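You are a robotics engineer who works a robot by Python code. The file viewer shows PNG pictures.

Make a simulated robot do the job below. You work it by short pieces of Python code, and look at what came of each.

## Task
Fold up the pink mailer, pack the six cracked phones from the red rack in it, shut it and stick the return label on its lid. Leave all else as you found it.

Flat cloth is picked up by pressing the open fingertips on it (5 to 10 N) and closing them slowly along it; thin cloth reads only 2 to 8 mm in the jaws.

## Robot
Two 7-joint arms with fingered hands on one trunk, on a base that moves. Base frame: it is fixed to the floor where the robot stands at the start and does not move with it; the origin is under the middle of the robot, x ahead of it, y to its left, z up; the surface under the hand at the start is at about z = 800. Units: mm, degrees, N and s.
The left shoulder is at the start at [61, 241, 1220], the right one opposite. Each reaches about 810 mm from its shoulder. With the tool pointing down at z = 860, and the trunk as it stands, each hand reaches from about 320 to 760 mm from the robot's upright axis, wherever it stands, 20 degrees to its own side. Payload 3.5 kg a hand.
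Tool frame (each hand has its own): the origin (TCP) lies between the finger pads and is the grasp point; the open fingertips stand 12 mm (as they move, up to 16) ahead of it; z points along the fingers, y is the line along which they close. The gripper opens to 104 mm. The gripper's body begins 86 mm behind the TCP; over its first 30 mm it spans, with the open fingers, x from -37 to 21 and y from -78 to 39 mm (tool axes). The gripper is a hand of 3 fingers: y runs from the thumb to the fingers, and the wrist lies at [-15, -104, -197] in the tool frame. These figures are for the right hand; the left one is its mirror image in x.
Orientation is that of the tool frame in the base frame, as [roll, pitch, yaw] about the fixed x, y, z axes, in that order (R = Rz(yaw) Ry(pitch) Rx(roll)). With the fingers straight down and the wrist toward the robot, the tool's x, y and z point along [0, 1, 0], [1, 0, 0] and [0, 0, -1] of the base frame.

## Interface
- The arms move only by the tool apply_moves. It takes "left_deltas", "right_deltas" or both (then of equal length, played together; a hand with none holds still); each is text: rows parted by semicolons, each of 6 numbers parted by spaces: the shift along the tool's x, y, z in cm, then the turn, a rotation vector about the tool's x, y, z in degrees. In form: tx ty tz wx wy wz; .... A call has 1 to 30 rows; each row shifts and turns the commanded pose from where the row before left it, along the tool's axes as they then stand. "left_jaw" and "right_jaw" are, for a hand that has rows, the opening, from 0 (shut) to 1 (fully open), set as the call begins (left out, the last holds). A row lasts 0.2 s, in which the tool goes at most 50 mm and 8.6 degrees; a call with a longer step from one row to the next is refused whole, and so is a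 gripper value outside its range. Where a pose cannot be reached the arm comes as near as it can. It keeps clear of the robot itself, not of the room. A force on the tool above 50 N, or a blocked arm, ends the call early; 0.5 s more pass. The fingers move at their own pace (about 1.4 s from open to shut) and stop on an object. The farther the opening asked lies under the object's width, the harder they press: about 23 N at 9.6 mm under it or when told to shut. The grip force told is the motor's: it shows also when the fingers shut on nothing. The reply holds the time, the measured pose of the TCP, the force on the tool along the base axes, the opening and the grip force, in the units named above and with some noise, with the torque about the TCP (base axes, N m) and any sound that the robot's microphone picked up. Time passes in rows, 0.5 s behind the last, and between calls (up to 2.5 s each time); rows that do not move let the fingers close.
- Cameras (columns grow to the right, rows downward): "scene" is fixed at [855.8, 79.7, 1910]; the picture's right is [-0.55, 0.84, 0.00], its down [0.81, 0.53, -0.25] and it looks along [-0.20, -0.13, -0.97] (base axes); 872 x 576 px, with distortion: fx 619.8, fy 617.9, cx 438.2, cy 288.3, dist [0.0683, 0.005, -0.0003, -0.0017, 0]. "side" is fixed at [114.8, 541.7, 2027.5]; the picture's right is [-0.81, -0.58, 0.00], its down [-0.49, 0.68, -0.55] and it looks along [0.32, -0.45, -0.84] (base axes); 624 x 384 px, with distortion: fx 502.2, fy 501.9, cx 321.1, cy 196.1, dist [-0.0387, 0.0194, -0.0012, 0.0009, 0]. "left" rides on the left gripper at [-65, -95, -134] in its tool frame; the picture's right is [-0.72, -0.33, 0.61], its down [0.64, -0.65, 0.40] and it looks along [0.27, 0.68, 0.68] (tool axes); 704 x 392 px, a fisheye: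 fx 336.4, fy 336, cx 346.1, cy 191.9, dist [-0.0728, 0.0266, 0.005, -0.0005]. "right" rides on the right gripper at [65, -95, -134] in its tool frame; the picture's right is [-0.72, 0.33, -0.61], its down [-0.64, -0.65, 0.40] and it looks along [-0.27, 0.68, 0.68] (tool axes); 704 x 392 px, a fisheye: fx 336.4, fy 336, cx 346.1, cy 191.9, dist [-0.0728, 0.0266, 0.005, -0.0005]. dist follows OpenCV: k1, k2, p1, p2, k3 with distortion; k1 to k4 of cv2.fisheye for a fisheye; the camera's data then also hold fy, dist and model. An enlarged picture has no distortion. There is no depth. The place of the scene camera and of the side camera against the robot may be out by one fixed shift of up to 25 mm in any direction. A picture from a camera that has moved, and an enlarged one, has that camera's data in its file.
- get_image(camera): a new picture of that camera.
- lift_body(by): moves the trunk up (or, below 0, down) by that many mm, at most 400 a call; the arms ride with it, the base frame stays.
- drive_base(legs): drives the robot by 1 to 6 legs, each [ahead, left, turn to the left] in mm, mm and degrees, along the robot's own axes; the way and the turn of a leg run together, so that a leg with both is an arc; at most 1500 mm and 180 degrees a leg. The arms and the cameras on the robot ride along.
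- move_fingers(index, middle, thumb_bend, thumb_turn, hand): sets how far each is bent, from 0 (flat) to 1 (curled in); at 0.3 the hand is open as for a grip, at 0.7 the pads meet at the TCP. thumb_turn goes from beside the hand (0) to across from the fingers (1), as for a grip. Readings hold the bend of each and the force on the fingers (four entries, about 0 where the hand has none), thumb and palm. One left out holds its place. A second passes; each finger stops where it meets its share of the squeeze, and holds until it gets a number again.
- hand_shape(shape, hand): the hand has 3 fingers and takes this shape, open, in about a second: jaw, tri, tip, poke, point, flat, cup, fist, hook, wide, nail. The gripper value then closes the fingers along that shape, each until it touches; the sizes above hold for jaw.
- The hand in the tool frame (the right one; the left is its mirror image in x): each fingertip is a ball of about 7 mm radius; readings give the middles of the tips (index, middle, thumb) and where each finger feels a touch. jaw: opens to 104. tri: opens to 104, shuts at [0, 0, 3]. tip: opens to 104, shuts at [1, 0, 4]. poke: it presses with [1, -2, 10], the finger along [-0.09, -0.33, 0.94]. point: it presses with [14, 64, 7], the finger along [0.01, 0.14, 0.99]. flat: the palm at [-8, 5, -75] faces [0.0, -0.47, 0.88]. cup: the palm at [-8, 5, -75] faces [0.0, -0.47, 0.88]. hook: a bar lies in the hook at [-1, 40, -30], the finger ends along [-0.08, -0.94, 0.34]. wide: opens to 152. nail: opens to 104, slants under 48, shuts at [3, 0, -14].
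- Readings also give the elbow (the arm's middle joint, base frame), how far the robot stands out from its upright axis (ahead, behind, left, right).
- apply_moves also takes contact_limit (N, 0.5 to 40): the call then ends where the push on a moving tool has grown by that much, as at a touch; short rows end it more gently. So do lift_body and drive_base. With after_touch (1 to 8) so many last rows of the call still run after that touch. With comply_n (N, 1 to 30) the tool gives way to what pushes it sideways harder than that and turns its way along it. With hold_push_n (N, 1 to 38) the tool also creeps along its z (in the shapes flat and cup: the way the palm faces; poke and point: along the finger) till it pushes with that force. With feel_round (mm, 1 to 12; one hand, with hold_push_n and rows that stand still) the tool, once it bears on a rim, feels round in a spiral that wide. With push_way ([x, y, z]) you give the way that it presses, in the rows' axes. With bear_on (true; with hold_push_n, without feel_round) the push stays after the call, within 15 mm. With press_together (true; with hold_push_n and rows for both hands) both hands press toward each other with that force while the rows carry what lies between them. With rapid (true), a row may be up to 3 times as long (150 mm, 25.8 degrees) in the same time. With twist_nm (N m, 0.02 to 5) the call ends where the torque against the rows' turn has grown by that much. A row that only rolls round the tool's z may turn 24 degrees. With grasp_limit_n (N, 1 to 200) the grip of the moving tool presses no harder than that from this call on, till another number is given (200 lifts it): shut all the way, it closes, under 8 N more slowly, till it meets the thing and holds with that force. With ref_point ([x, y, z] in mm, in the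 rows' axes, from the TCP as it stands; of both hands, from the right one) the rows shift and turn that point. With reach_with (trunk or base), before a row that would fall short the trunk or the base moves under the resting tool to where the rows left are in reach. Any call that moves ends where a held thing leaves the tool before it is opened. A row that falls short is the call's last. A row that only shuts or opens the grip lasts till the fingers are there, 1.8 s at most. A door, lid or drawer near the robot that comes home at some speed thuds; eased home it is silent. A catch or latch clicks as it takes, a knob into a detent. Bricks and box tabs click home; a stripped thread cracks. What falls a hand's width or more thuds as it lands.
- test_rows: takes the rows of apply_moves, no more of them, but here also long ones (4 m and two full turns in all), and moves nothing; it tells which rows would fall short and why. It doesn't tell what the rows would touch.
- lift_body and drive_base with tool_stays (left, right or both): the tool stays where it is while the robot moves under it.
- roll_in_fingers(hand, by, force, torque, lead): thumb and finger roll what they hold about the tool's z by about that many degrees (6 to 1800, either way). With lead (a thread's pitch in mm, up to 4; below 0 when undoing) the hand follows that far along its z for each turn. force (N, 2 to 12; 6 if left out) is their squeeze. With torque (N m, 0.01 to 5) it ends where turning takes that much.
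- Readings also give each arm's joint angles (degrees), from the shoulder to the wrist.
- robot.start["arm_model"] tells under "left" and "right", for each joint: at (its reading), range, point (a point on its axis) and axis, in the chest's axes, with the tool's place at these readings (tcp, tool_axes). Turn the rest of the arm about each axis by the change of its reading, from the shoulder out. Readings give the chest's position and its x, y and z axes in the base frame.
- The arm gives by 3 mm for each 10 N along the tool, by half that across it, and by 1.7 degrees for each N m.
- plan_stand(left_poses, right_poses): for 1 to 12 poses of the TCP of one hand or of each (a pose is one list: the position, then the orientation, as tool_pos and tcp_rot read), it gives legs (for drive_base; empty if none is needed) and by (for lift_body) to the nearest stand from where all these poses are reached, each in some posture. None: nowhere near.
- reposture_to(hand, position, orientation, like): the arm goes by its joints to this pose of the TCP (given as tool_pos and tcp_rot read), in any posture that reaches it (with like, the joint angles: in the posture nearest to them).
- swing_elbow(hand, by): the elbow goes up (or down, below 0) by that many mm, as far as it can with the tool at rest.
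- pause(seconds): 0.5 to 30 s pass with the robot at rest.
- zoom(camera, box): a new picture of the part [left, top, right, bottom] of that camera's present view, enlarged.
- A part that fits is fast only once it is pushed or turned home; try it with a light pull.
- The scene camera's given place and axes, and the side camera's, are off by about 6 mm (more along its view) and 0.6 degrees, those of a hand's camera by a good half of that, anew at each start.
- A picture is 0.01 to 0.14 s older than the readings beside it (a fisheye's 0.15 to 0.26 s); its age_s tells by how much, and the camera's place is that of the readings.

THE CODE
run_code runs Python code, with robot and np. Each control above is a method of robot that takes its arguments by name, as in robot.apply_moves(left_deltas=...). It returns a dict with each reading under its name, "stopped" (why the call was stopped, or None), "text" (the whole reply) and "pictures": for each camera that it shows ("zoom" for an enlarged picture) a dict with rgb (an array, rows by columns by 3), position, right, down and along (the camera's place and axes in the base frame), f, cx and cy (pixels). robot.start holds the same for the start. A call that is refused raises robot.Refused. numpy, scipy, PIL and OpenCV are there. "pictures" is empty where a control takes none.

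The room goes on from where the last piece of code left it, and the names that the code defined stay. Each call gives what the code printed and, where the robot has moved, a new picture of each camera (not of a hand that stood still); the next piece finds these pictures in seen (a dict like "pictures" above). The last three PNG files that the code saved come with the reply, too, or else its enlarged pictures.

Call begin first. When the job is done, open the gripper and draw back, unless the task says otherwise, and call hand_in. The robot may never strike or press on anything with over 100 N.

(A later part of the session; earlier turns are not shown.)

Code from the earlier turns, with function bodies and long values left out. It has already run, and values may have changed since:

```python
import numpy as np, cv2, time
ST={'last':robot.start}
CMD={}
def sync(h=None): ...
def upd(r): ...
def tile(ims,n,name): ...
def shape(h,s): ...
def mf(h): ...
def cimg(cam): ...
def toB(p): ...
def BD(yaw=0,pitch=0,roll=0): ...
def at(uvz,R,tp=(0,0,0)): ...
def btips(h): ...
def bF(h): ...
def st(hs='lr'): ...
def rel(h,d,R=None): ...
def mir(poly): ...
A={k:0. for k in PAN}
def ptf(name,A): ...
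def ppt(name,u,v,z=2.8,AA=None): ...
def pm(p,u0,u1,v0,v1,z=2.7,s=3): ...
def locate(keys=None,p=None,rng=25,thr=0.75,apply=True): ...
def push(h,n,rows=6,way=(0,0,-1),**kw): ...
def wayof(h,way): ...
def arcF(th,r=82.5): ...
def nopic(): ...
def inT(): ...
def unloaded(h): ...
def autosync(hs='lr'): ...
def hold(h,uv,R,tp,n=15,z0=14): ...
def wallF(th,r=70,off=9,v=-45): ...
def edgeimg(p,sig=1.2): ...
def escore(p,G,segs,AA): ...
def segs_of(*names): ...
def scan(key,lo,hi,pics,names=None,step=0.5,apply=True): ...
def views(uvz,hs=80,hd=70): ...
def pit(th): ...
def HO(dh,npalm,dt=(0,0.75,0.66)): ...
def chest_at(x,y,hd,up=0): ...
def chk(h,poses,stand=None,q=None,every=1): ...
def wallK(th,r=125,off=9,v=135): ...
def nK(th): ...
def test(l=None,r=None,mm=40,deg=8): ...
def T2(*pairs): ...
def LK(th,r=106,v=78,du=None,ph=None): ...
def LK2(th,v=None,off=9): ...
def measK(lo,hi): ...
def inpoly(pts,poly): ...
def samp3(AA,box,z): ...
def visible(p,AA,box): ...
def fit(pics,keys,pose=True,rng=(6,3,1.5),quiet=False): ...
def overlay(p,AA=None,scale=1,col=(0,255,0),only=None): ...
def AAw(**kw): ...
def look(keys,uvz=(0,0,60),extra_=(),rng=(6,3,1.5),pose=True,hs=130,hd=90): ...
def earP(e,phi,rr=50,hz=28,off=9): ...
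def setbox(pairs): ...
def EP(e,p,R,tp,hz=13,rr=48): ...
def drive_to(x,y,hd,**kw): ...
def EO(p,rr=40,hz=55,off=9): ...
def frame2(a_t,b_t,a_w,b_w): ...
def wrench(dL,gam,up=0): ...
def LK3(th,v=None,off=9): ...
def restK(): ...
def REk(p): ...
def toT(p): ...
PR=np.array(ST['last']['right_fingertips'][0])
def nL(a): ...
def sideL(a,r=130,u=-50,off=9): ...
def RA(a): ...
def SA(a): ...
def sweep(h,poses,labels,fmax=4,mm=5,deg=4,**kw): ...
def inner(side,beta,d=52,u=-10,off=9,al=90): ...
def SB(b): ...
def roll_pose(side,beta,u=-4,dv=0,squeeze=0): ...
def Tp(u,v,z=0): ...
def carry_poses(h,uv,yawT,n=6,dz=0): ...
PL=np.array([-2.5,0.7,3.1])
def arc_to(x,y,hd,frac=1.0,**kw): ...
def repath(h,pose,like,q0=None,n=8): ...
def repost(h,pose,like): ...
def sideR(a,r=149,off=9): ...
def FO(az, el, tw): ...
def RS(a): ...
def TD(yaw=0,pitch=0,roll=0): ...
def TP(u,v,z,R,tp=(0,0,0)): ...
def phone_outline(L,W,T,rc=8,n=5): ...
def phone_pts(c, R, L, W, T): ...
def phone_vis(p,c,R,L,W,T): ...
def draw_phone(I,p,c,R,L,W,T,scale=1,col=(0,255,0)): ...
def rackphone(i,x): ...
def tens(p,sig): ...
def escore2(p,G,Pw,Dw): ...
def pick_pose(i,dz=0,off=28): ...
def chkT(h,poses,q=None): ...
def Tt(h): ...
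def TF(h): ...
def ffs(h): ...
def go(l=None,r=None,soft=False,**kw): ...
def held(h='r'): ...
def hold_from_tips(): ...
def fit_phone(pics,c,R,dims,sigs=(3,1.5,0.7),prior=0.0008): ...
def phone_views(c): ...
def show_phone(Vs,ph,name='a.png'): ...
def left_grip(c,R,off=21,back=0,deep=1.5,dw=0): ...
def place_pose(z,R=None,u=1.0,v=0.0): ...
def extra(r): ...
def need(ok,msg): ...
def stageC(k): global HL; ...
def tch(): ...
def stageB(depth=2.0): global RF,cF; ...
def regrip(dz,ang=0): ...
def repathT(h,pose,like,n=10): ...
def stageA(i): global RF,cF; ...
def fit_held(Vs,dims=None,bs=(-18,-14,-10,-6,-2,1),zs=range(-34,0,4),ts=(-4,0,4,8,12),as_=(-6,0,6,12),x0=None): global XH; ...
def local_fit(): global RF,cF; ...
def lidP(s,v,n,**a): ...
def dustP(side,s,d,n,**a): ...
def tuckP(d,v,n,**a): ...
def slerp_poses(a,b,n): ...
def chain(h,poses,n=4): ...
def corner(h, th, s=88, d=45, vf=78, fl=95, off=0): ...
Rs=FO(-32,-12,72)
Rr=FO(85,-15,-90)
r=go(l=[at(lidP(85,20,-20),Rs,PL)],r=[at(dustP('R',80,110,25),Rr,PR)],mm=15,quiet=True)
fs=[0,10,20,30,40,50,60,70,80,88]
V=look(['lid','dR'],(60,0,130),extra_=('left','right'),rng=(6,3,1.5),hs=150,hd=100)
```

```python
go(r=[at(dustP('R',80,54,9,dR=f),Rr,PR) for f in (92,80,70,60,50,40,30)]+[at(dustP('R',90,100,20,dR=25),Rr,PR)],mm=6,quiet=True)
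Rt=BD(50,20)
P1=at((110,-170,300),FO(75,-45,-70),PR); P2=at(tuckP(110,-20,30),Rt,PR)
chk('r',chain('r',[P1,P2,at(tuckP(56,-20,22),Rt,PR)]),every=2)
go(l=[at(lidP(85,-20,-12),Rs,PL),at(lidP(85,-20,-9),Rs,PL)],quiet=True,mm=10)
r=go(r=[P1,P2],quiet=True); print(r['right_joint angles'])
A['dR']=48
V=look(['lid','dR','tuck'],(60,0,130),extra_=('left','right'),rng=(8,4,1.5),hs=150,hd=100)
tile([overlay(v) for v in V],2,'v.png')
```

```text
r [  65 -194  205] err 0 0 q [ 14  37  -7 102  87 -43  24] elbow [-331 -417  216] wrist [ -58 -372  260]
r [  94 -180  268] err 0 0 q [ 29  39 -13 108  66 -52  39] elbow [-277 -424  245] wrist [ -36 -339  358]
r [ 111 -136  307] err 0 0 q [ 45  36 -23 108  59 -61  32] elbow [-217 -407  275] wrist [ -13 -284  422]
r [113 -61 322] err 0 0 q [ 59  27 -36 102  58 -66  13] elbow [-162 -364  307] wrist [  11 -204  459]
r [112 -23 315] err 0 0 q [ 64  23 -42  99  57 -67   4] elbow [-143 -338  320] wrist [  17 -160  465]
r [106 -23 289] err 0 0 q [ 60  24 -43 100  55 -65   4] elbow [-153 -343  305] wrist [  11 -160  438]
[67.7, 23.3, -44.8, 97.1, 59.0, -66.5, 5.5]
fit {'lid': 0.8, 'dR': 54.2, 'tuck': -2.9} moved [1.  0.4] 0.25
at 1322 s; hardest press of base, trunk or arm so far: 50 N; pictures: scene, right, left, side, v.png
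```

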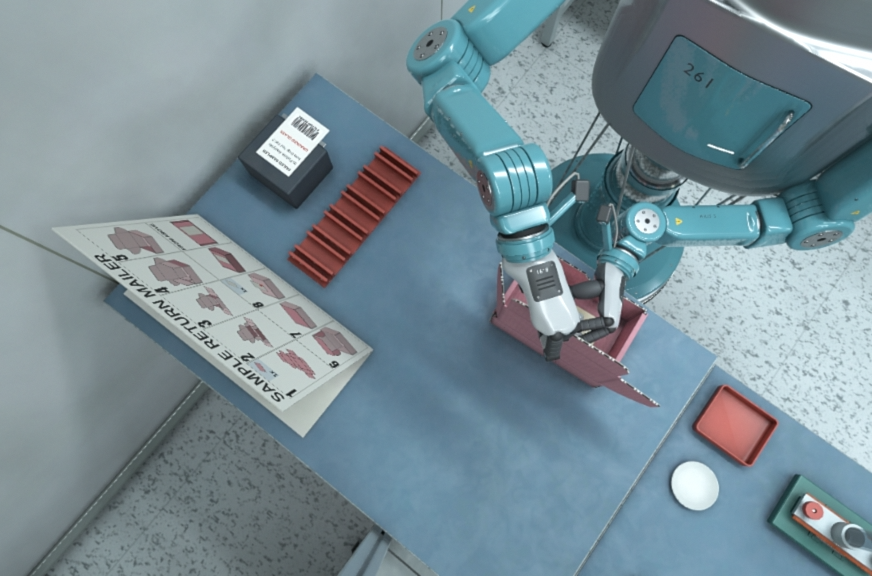

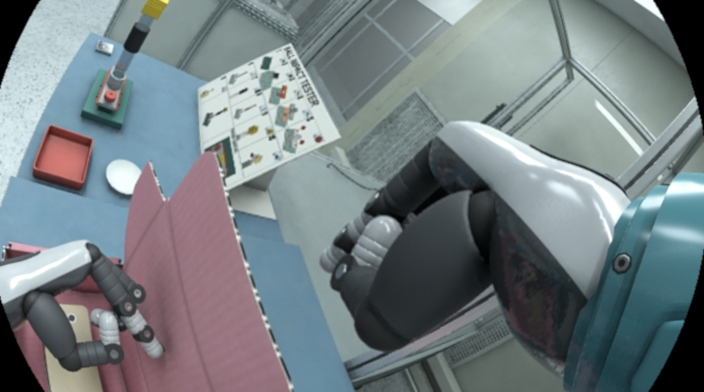

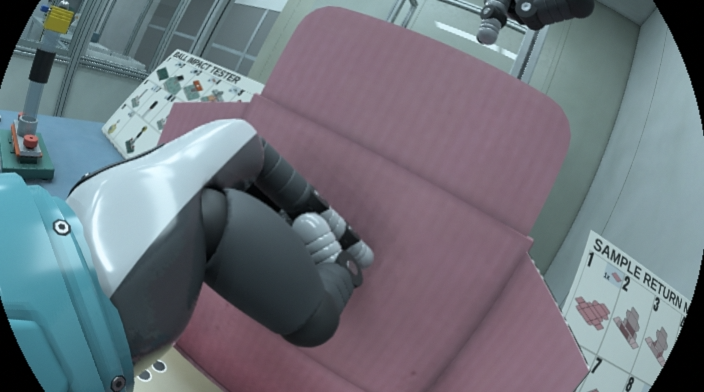

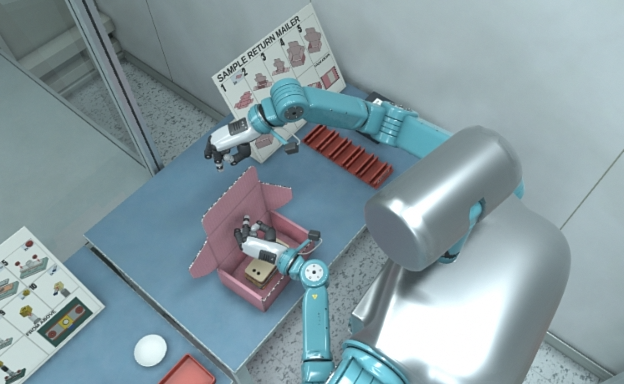

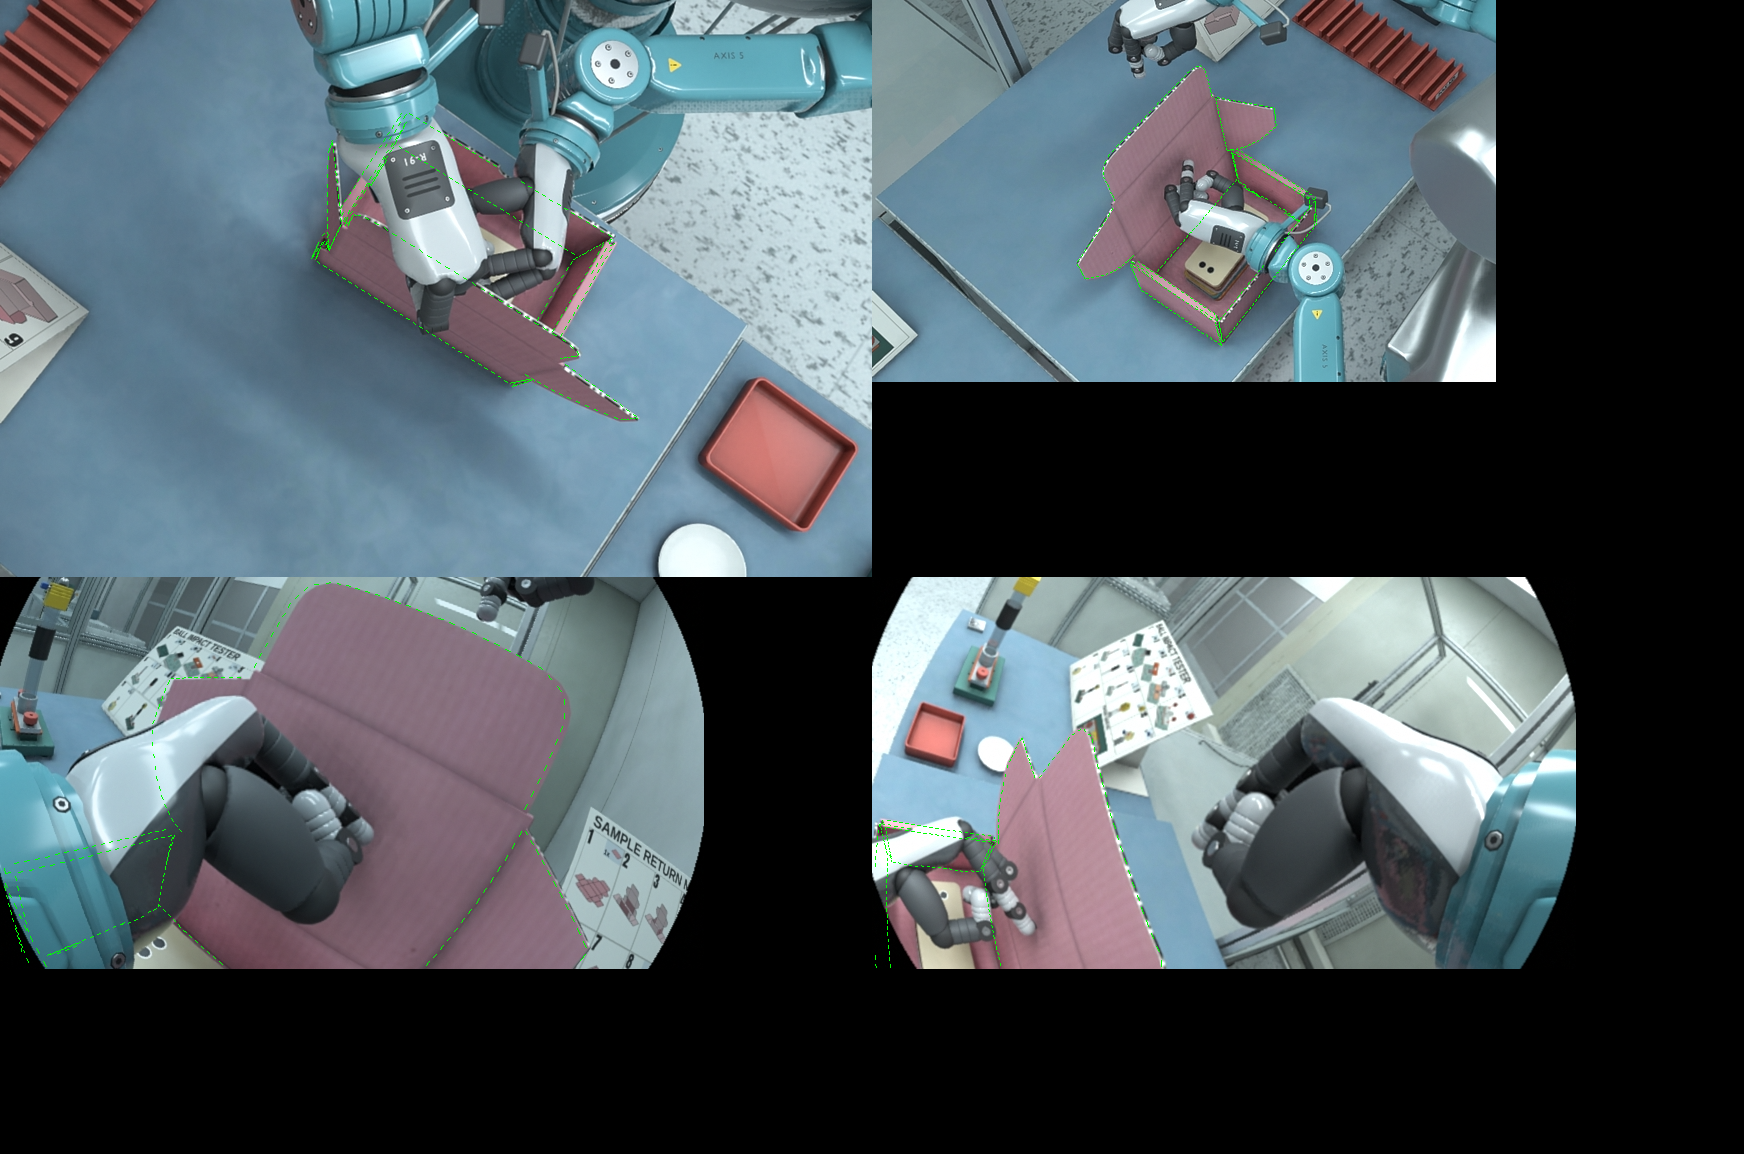

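```python
go(r=[at(tuckP(58,-20,24),Rt,PR),at(tuckP(58,-20,14),Rt,PR)],mm=12,quiet=True); st('r')
ok=True
for f in [0,10,20,30,40,50,60,70,80,88]:
    ok=sweep('r',[at(tuckP(58,-20,9,tuck=f),Rt,PR)],[f],fmax=5,mm=4)
    print('   L',bF('l'),ST['last']['left_finger forces'])
    if not ok: break
st()
A['tuck']=f
V=look(['lid','tuck','dR'],(60,0,130),extra_=('left','right'),rng=(6,3,1.5),hs=150,hd=100)
tile([overlay(v) for v in V],2,'v.png')
```

```text
r tcp [ 94.9 -24.5 286.1] tips [[93.8, -22.5, 283.4], [88.9, -45.5, 328.3], [78.8, -33.8, 324.7]] F [ 0.5 -0.9 12.2] ff [0.0, 0.0, 0.1, 0.0, 12.1, 0.0] touch [None, None, array([ 74.8, -44.6, 297. ])]
0 [-0.2 -0.4 11.3] [0.0, 0.0, 0.1, 0.1, 11.8, 0.1] [None, None, [65.4, -43.1, 295.7]]
ABORT
   L [-0.4 -0.2 -0.3] [1.1, 0.0, 0.1, 0.0, 0.0, 0.1]
l tcp [ 61.7 -17.8 167.3] tips [[63.0, -20.6, 169.7], [20.3, 6.7, 166.9], [26.1, -0.5, 180.8]] F [-0.4 -0.2 -0.3] ff [1.1, 0.0, 0.1, 0.0, 0.0, 0.1] touch [array([ 72.1, -24.1, 170.5]), None, None]
r tcp [ 86.9 -22.8 285.6] tips [[85.7, -20.8, 282.9], [80.9, -43.8, 327.8], [72.2, -32.6, 323.6]] F [-0.2 -0.4 11.3] ff [0.0, 0.0, 0.1, 0.1, 11.8, 0.1] touch [None, None, array([ 65.4, -43.1, 295.7])]
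fit {'lid': 2.2, 'tuck': 7.1, 'dR': 55.0} moved [-1.9  0. ] -0.15
at 1326 s; hardest press of base, trunk or arm so far: 50 N; pictures: scene, right, side, v.png
```

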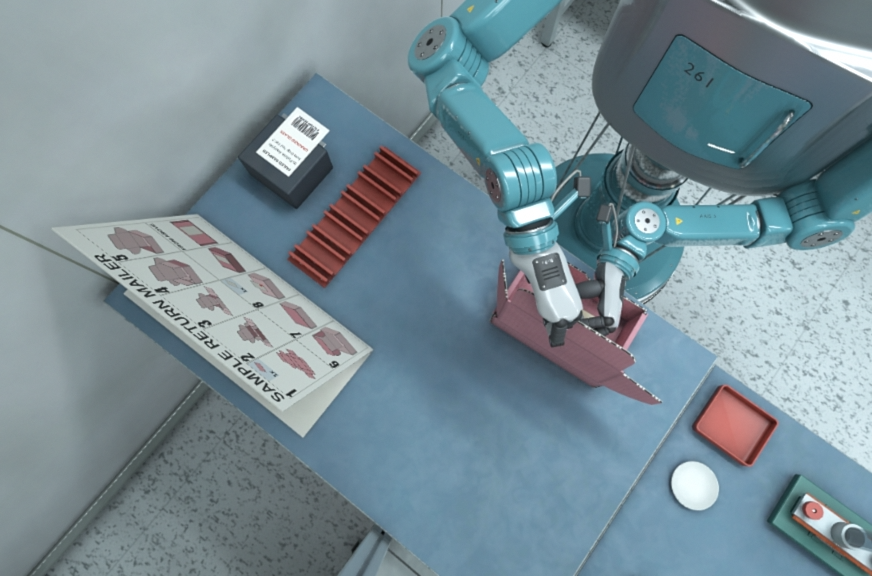

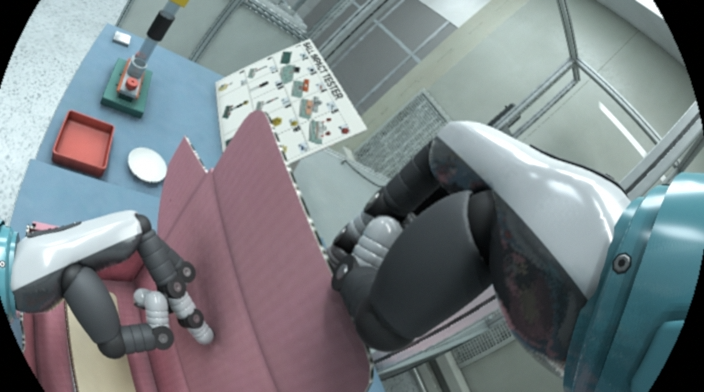

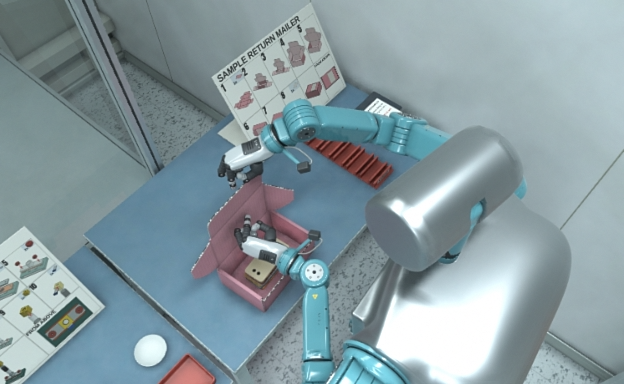

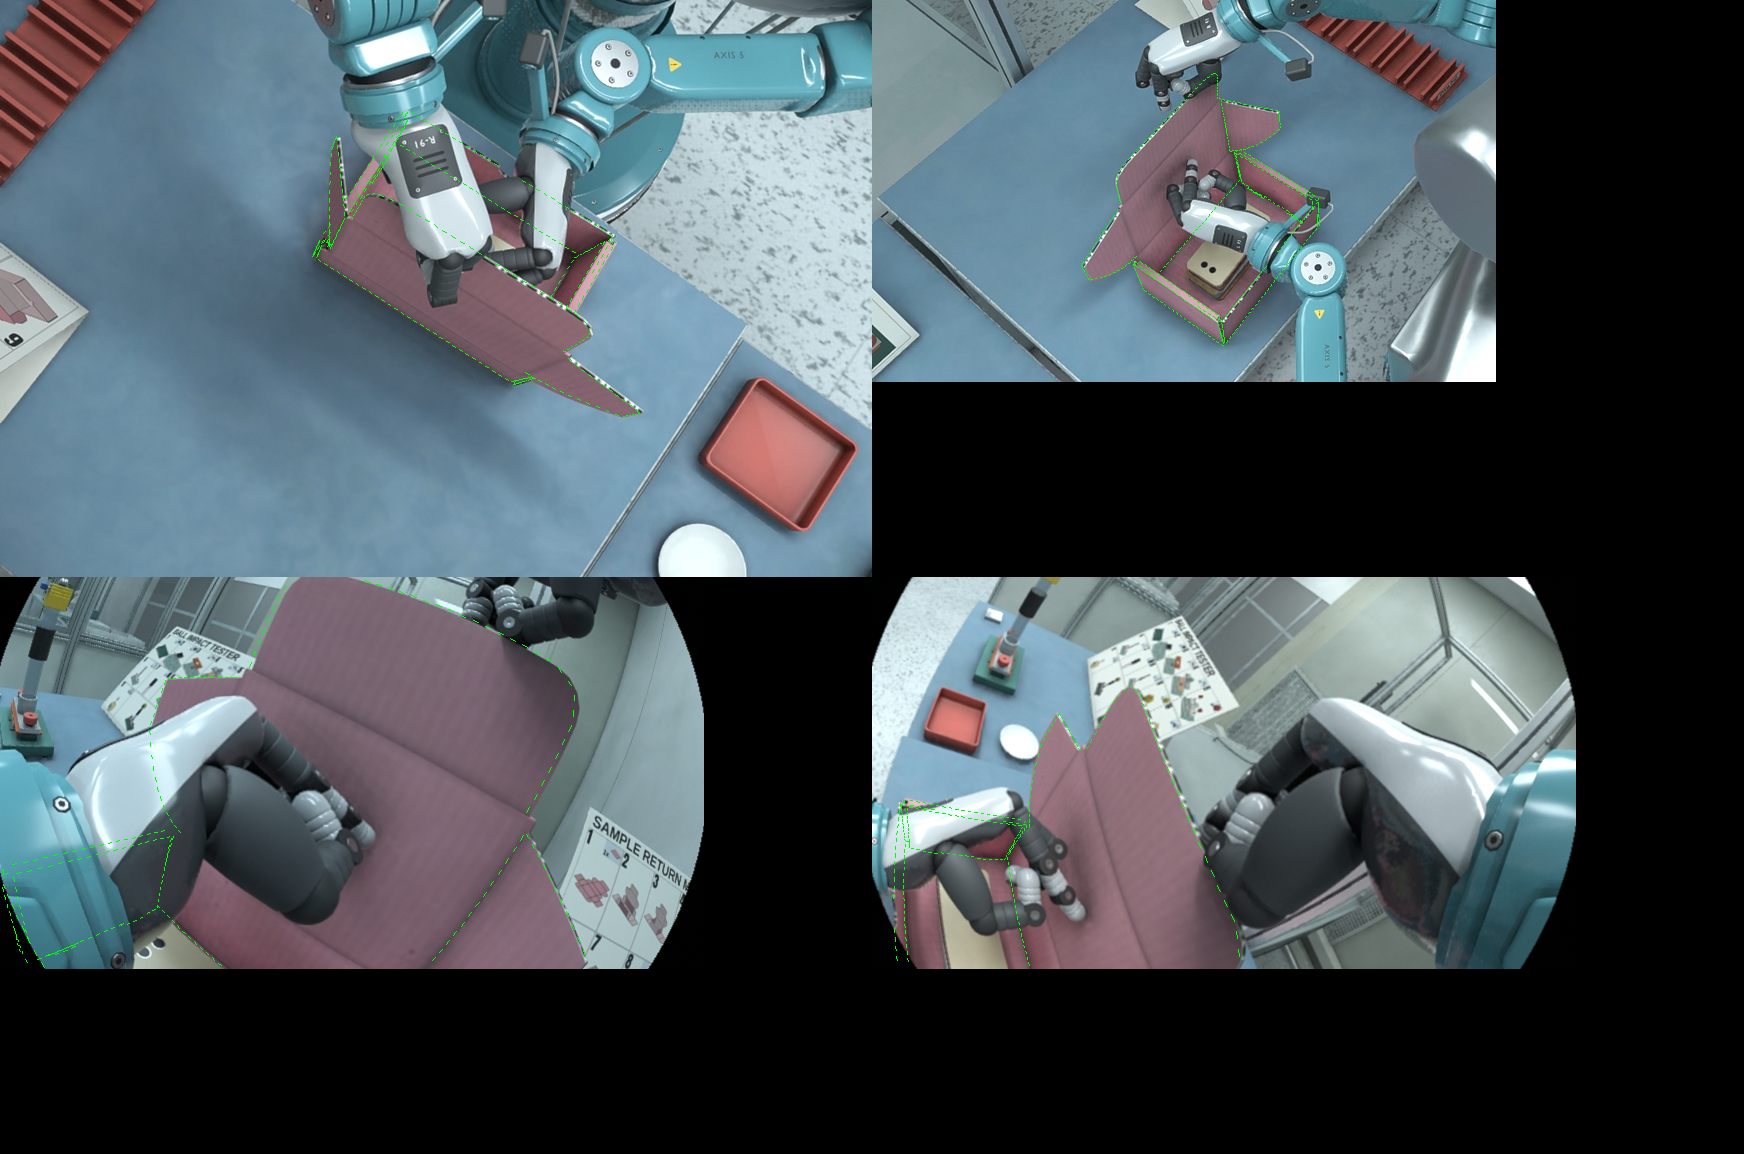

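```python
go(r=rel('r',(4,0,22)),mm=6,quiet=True); st('r')
A['tuck']=-1; A['lid']=1
Rt=BD(50,-3)
r=go(r=[at(tuckP(85,-20,24),Rt,PR)],mm=10,deg=5,quiet=True); print(r['right_joint angles'])
V=look(['lid','tuck','dR'],(60,0,130),extra_=('left','right'),rng=(4,1.5),hs=150,hd=100)
go(r=[at(tuckP(64,-20,16),Rt,PR)],mm=5,quiet=True,contact_limit=3); st()
tile([overlay(cimg('left')),overlay(cimg('right'))],2,'v.png')
```

```text
r tcp [ 92.2 -23.7 299.7] tips [[91.0, -21.7, 297.0], [86.5, -44.8, 341.9], [76.2, -34.0, 336.8]] F [ 0.4 -0.   0.4] ff [0.1, 0.0, 0.0, 0.0, 0.1, 0.1] touch None
[78.7, 13.9, -52.2, 81.0, 62.8, -85.0, 4.6]
fit {'lid': 1.0, 'tuck': -1.4, 'dR': 53.9} moved [1.6 0.4] 0.0
l tcp [ 62.5 -17.2 166.6] tips [[65.3, -18.8, 167.3], [21.1, 7.3, 166.2], [26.8, 0.0, 180.1]] F [-0.1  0.8 -0.3] ff [0.0, 0.0, 0.1, 0.0, 0.0, 0.0] touch None
r tcp [ 99.9 -20.4 285.8] tips [[98.0, -19.2, 283.0], [105.3, -27.3, 332.5], [94.6, -16.5, 325.6]] F [ 0.5 -0.  -0.1] ff [0.0, 0.0, 0.0, 0.0, 0.0, 0.1] touch None
at 1330 s; hardest press of base, trunk or arm so far: 50 N; pictures: scene, right, side, v.png
```

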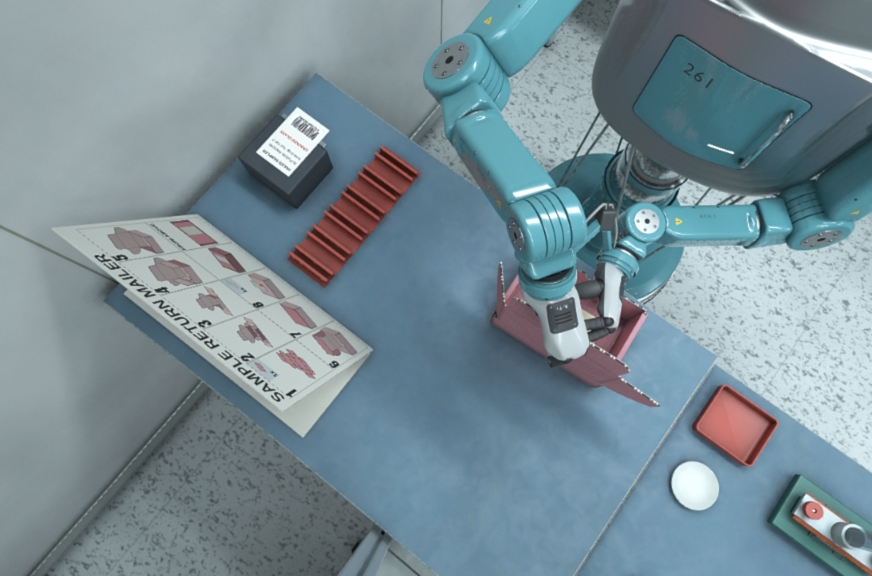

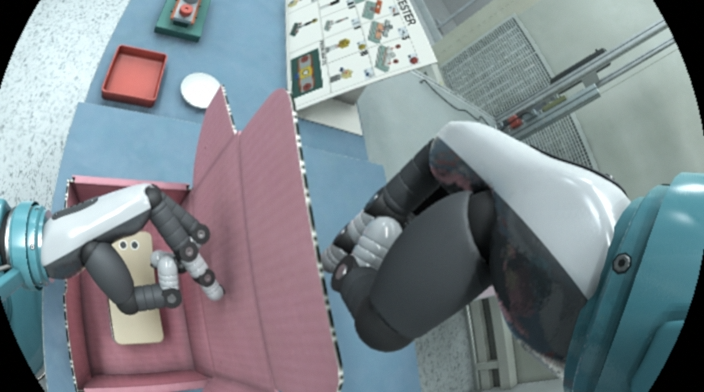

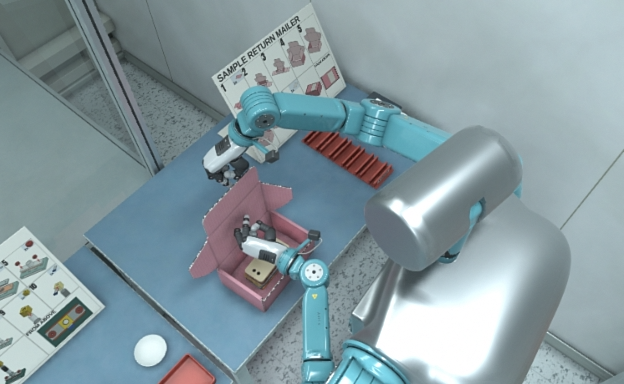

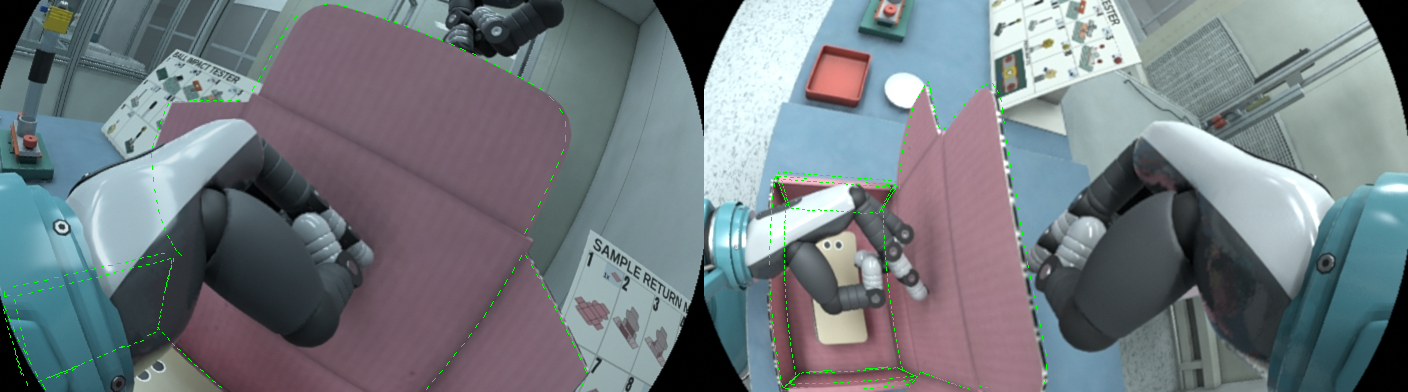

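```python
for f in [0,10,20,30,40,50,60,70,80,88]:
    d=np.interp(f,[0,20,60,90],[65,65,60,58]); Rt=BD(50,np.interp(f,[0,30,90],[-3,-3,12]))
    ok=sweep('r',[at(tuckP(d,-20,9,tuck=f),Rt,PR)],[f],fmax=5,mm=4)
    print('   L',bF('l'),ST['last']['left_finger forces'],btips('r')[0])
    if not ok: break
st()
A['tuck']=f-3
V=look(['lid','tuck','dR'],(60,0,130),extra_=('left','right'),rng=(6,3,1.5),hs=150,hd=100)
tile([overlay(v) for v in V],2,'v.png')
```

```text
0 [ 0.5  0.2 -0.5] [0.3, 0.0, 0.0, 0.1, 0.0, 0.0] [[80.2, -21.5, 282.9], None, None]
   L [-0.8 -0.2 -0.1] [0.0, 0.1, 0.0, 0.0, 0.0, 0.0] [ 87.  -21.5 282.3]
10 [ 1.7  0.2 -0.4] [1.3, 0.0, 0.0, 0.0, 0.1, 0.1] [[70.8, -20.7, 284.3], None, None]
   L [-1.1  0.5  0.1] [1.9, 0.0, 0.1, 0.1, 0.0, 0.0] [ 75.6 -21.3 283.8]
20 [2.3 0.2 1.3] [2.1, 0.1, 0.0, 0.0, 0.0, 0.0] [[58.0, -20.8, 282.9], None, None]
   L [-4.   0.5 -1. ] [3.8, 0.0, 0.1, 0.1, 0.1, 0.1] [ 63.5 -21.9 283.9]
30 [3.5 0.2 1.9] [3.5, 0.0, 0.0, 0.0, 0.1, 0.0] [[46.6, -19.8, 277.7], None, None]
   L [-5.9  1.3 -0.2] [6.0, 0.0, 0.1, 0.1, 0.0, 0.0] [ 51.8 -20.5 279.9]
40 [2.4 1.3 2.9] [2.9, 0.1, 0.0, 0.0, 0.0, 0.0] [[37.8, -19.9, 272.5], None, None]
   L [-2.8 -0.6 -2.3] [3.3, 0.0, 0.0, 0.1, 0.0, 0.1] [ 42.8 -20.3 274.9]
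50 [ 1.6 -0.3  4.1] [4.1, 0.0, 0.0, 0.1, 0.1, 0.0] [[31.3, -21.1, 265.4], None, None]
   L [-3.8  0.9 -1. ] [3.8, 0.1, 0.1, 0.0, 0.0, 0.1] [ 35.7 -21.2 268.2]
60 [ 1.2 -1.6  4.6] [4.4, 0.0, 0.0, 0.1, 0.1, 0.0] [[26.9, -19.8, 256.3], None, None]
   L [-4.1  0.9 -2.4] [4.1, 0.0, 0.1, 0.1, 0.0, 0.0] [ 29.7 -19.8 260.6]
70 [ 0.9 -2.4  4.4] [4.5, 0.0, 0.0, 0.0, 0.0, 0.1] [[23.0, -18.2, 248.0], None, None]
   L [-3.2  0.8 -0.4] [3.7, 0.1, 0.1, 0.0, 0.0, 0.0] [ 24.7 -17.9 251.4]
80 [ 0.1 -0.2  3.8] [4.6, 0.0, 0.0, 0.0, 0.1, 0.0] [[21.2, -17.2, 234.8], None, None]
   L [-1.5 -1.  -0.5] [2.0, 0.0, 0.0, 0.0, 0.0, 0.0] [ 20.9 -19.6 240.9]
88 [ 0.8 -1.2  4.2] [4.2, 0.0, 0.0, 0.1, 0.0, 0.0] [[20.8, -14.2, 226.5], None, None]
   L [-1.8 -1.8 -0.5] [2.5, 0.0, 0.0, 0.0, 0.1, 0.1] [ 19.5 -18.5 233. ]
l tcp [ 61.9 -17.3 167.7] tips [[65.0, -18.9, 169.2], [20.4, 7.1, 167.2], [26.2, -0.8, 180.8]] F [-1.8 -1.8 -0.5] ff [2.5, 0.0, 0.0, 0.0, 0.1, 0.1] touch [array([ 73.2, -21.1, 171.4]), None, None]
r tcp [ 18.9 -22.7 236.3] tips [[19.5, -18.5, 233.0], [17.1, -38.7, 281.0], [7.0, -28.3, 275.8]] F [ 0.8 -1.2  4.2] ff [4.2, 0.0, 0.0, 0.1, 0.0, 0.0] touch [array([ 20.8, -14.2, 226.5]), None, None]
fit {'lid': 11.1, 'tuck': 76.0, 'dR': 54.6} moved [12.4 -1.6] 4.65
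at 1340 s; hardest press of base, trunk or arm so far: 50 N; pictures: scene, right, side, v.png
```

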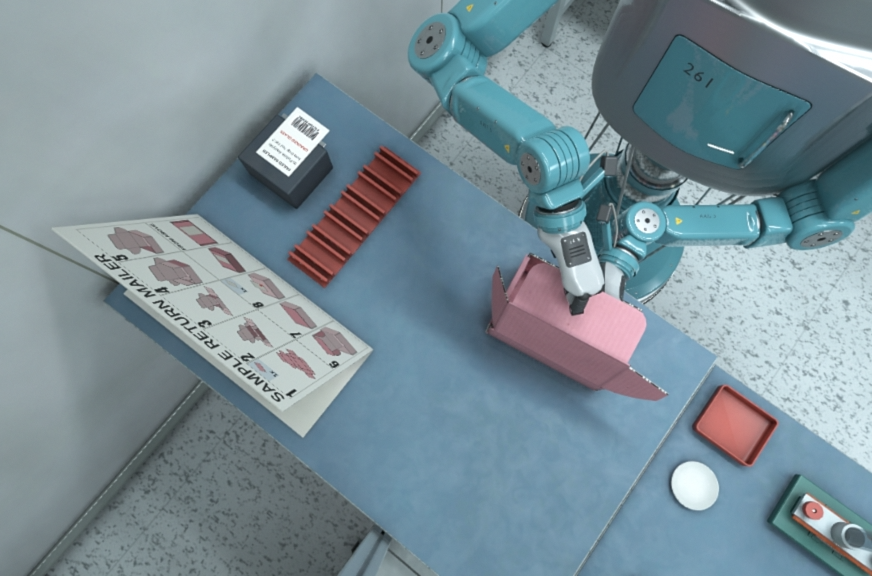

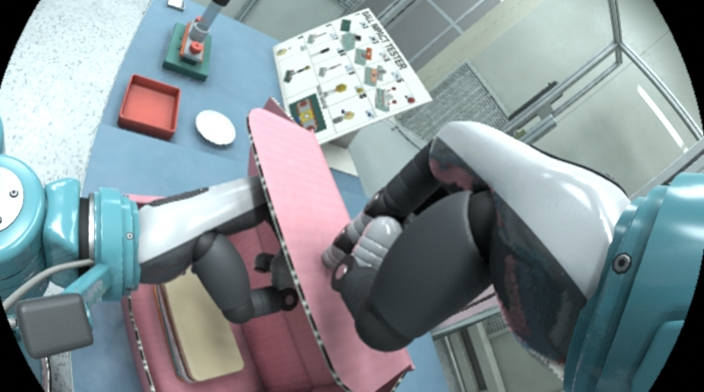

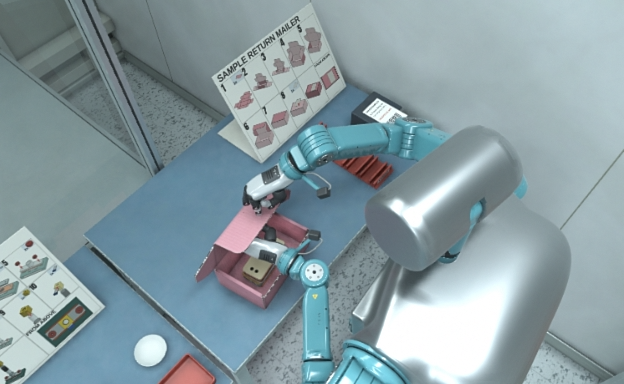

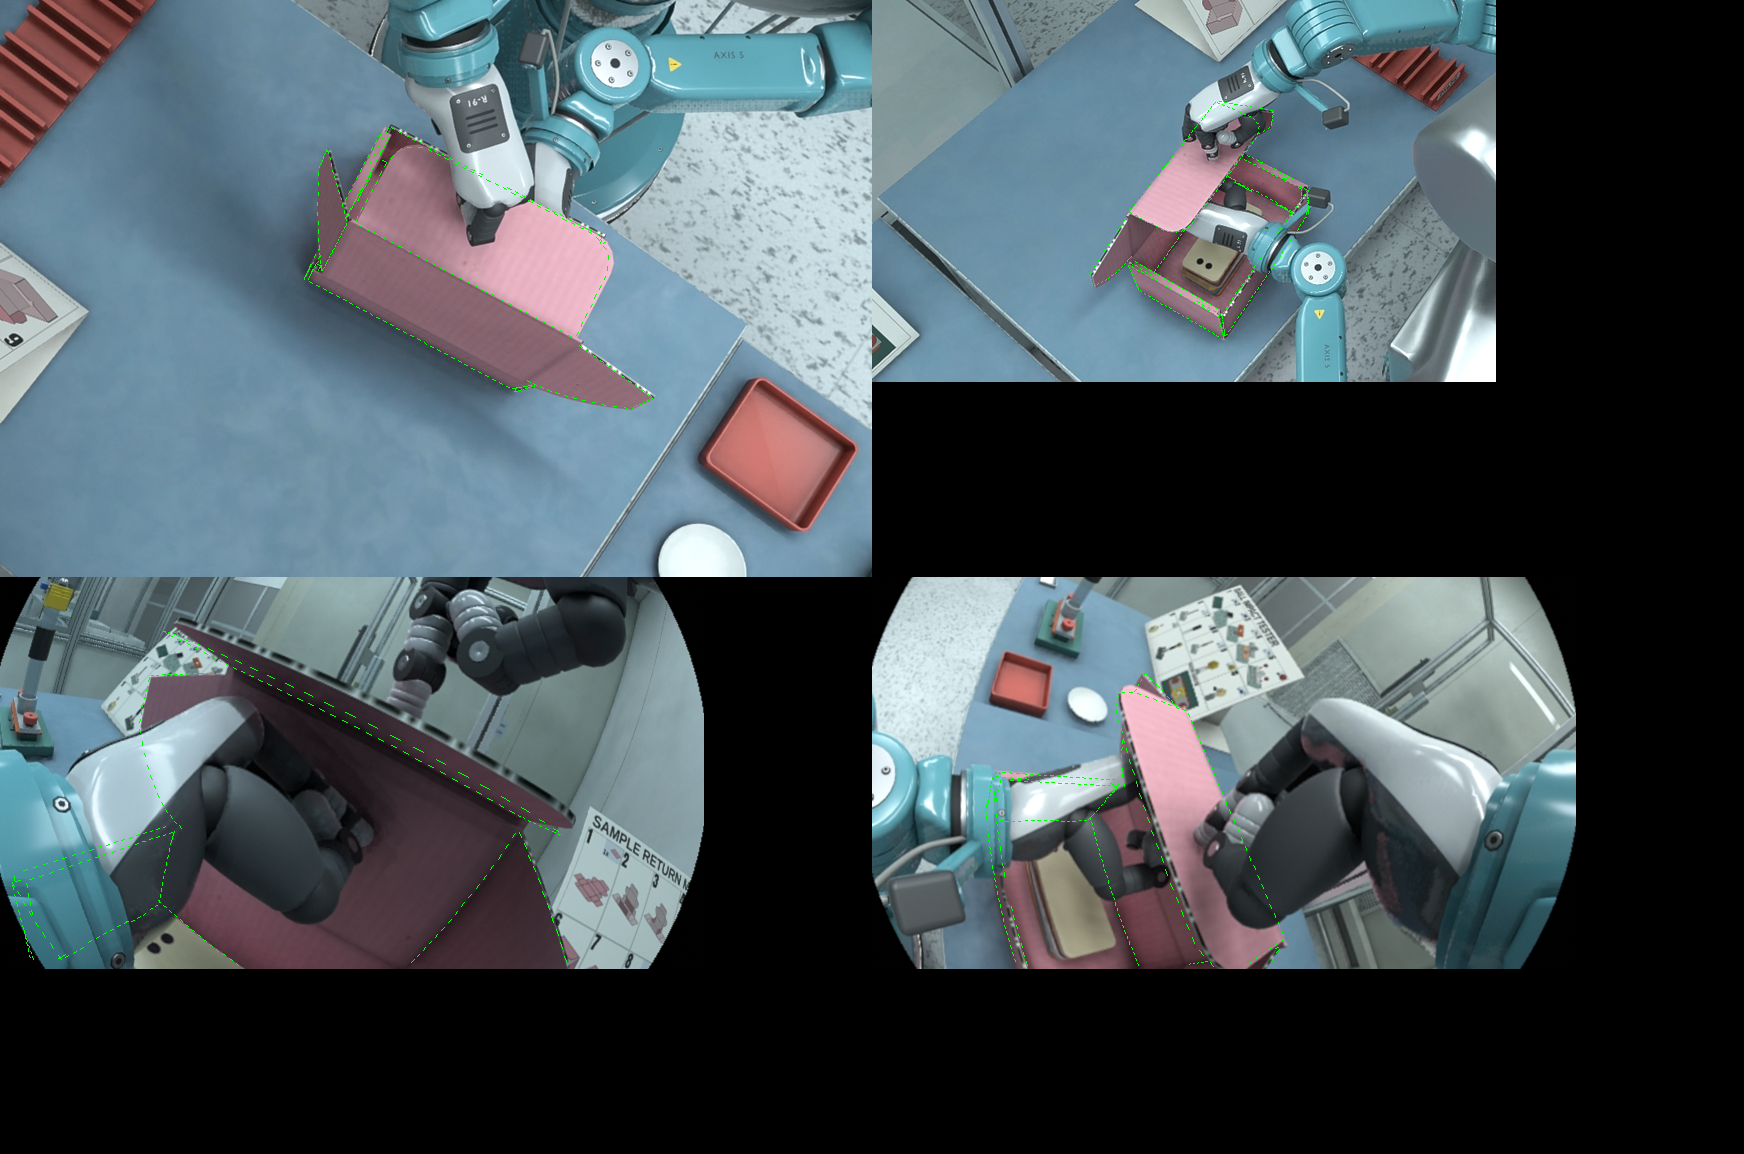

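```python
fit(V,['lid','tuck'],rng=(3,1.5)); print(A['lid'],A['tuck'])
p0=btips('r')[0]; print(p0)
Rt=CMD['r'][1]; l0=A['lid']; t0=A['tuck']
go(r=[at(tuckP(54,-15,9,tuck=f,lid=l),Rt,PR) for f,l in zip(np.linspace(t0,25,6),np.linspace(l0,3,6))]+[at(tuckP(75,-15,25,tuck=25,lid=3),Rt,PR)],mm=5,quiet=True); st()
A['lid']=4; A['tuck']=38
V=look(['lid','tuck','dR'],(60,0,130),extra_=('left','right'),rng=(10,5,1.5),hs=150,hd=100)
tile([overlay(v) for v in V],2,'v.png')
```

```text
fit {'lid': 11.1, 'tuck': 71.9} moved [-0.4  0. ] -0.15
11.125 71.875
[  6.2 -17.4 233. ]
l tcp [ 48.4 -19.8 165.7] tips [[51.3, -21.6, 167.2], [9.0, 7.8, 165.3], [14.1, -0.5, 178.8]] F [-0.1 -0.6 -0.3] ff [0.0, 0.0, 0.0, 0.1, 0.0, 0.0] touch None
r tcp [ 61.1 -16.8 299.4] tips [[60.7, -14.4, 295.9], [58.3, -32.5, 344.2], [49.0, -21.4, 339.0]] F [ 0.8  0.  -0.6] ff [0.1, 0.0, 0.0, 0.0, 0.0, 0.0] touch None
fit {'lid': -0.5, 'tuck': 43.8, 'dR': 54.2} moved [0. 0.] 0.05
at 1345 s; hardest press of base, trunk or arm so far: 50 N; pictures: scene, right, side, v.png
```

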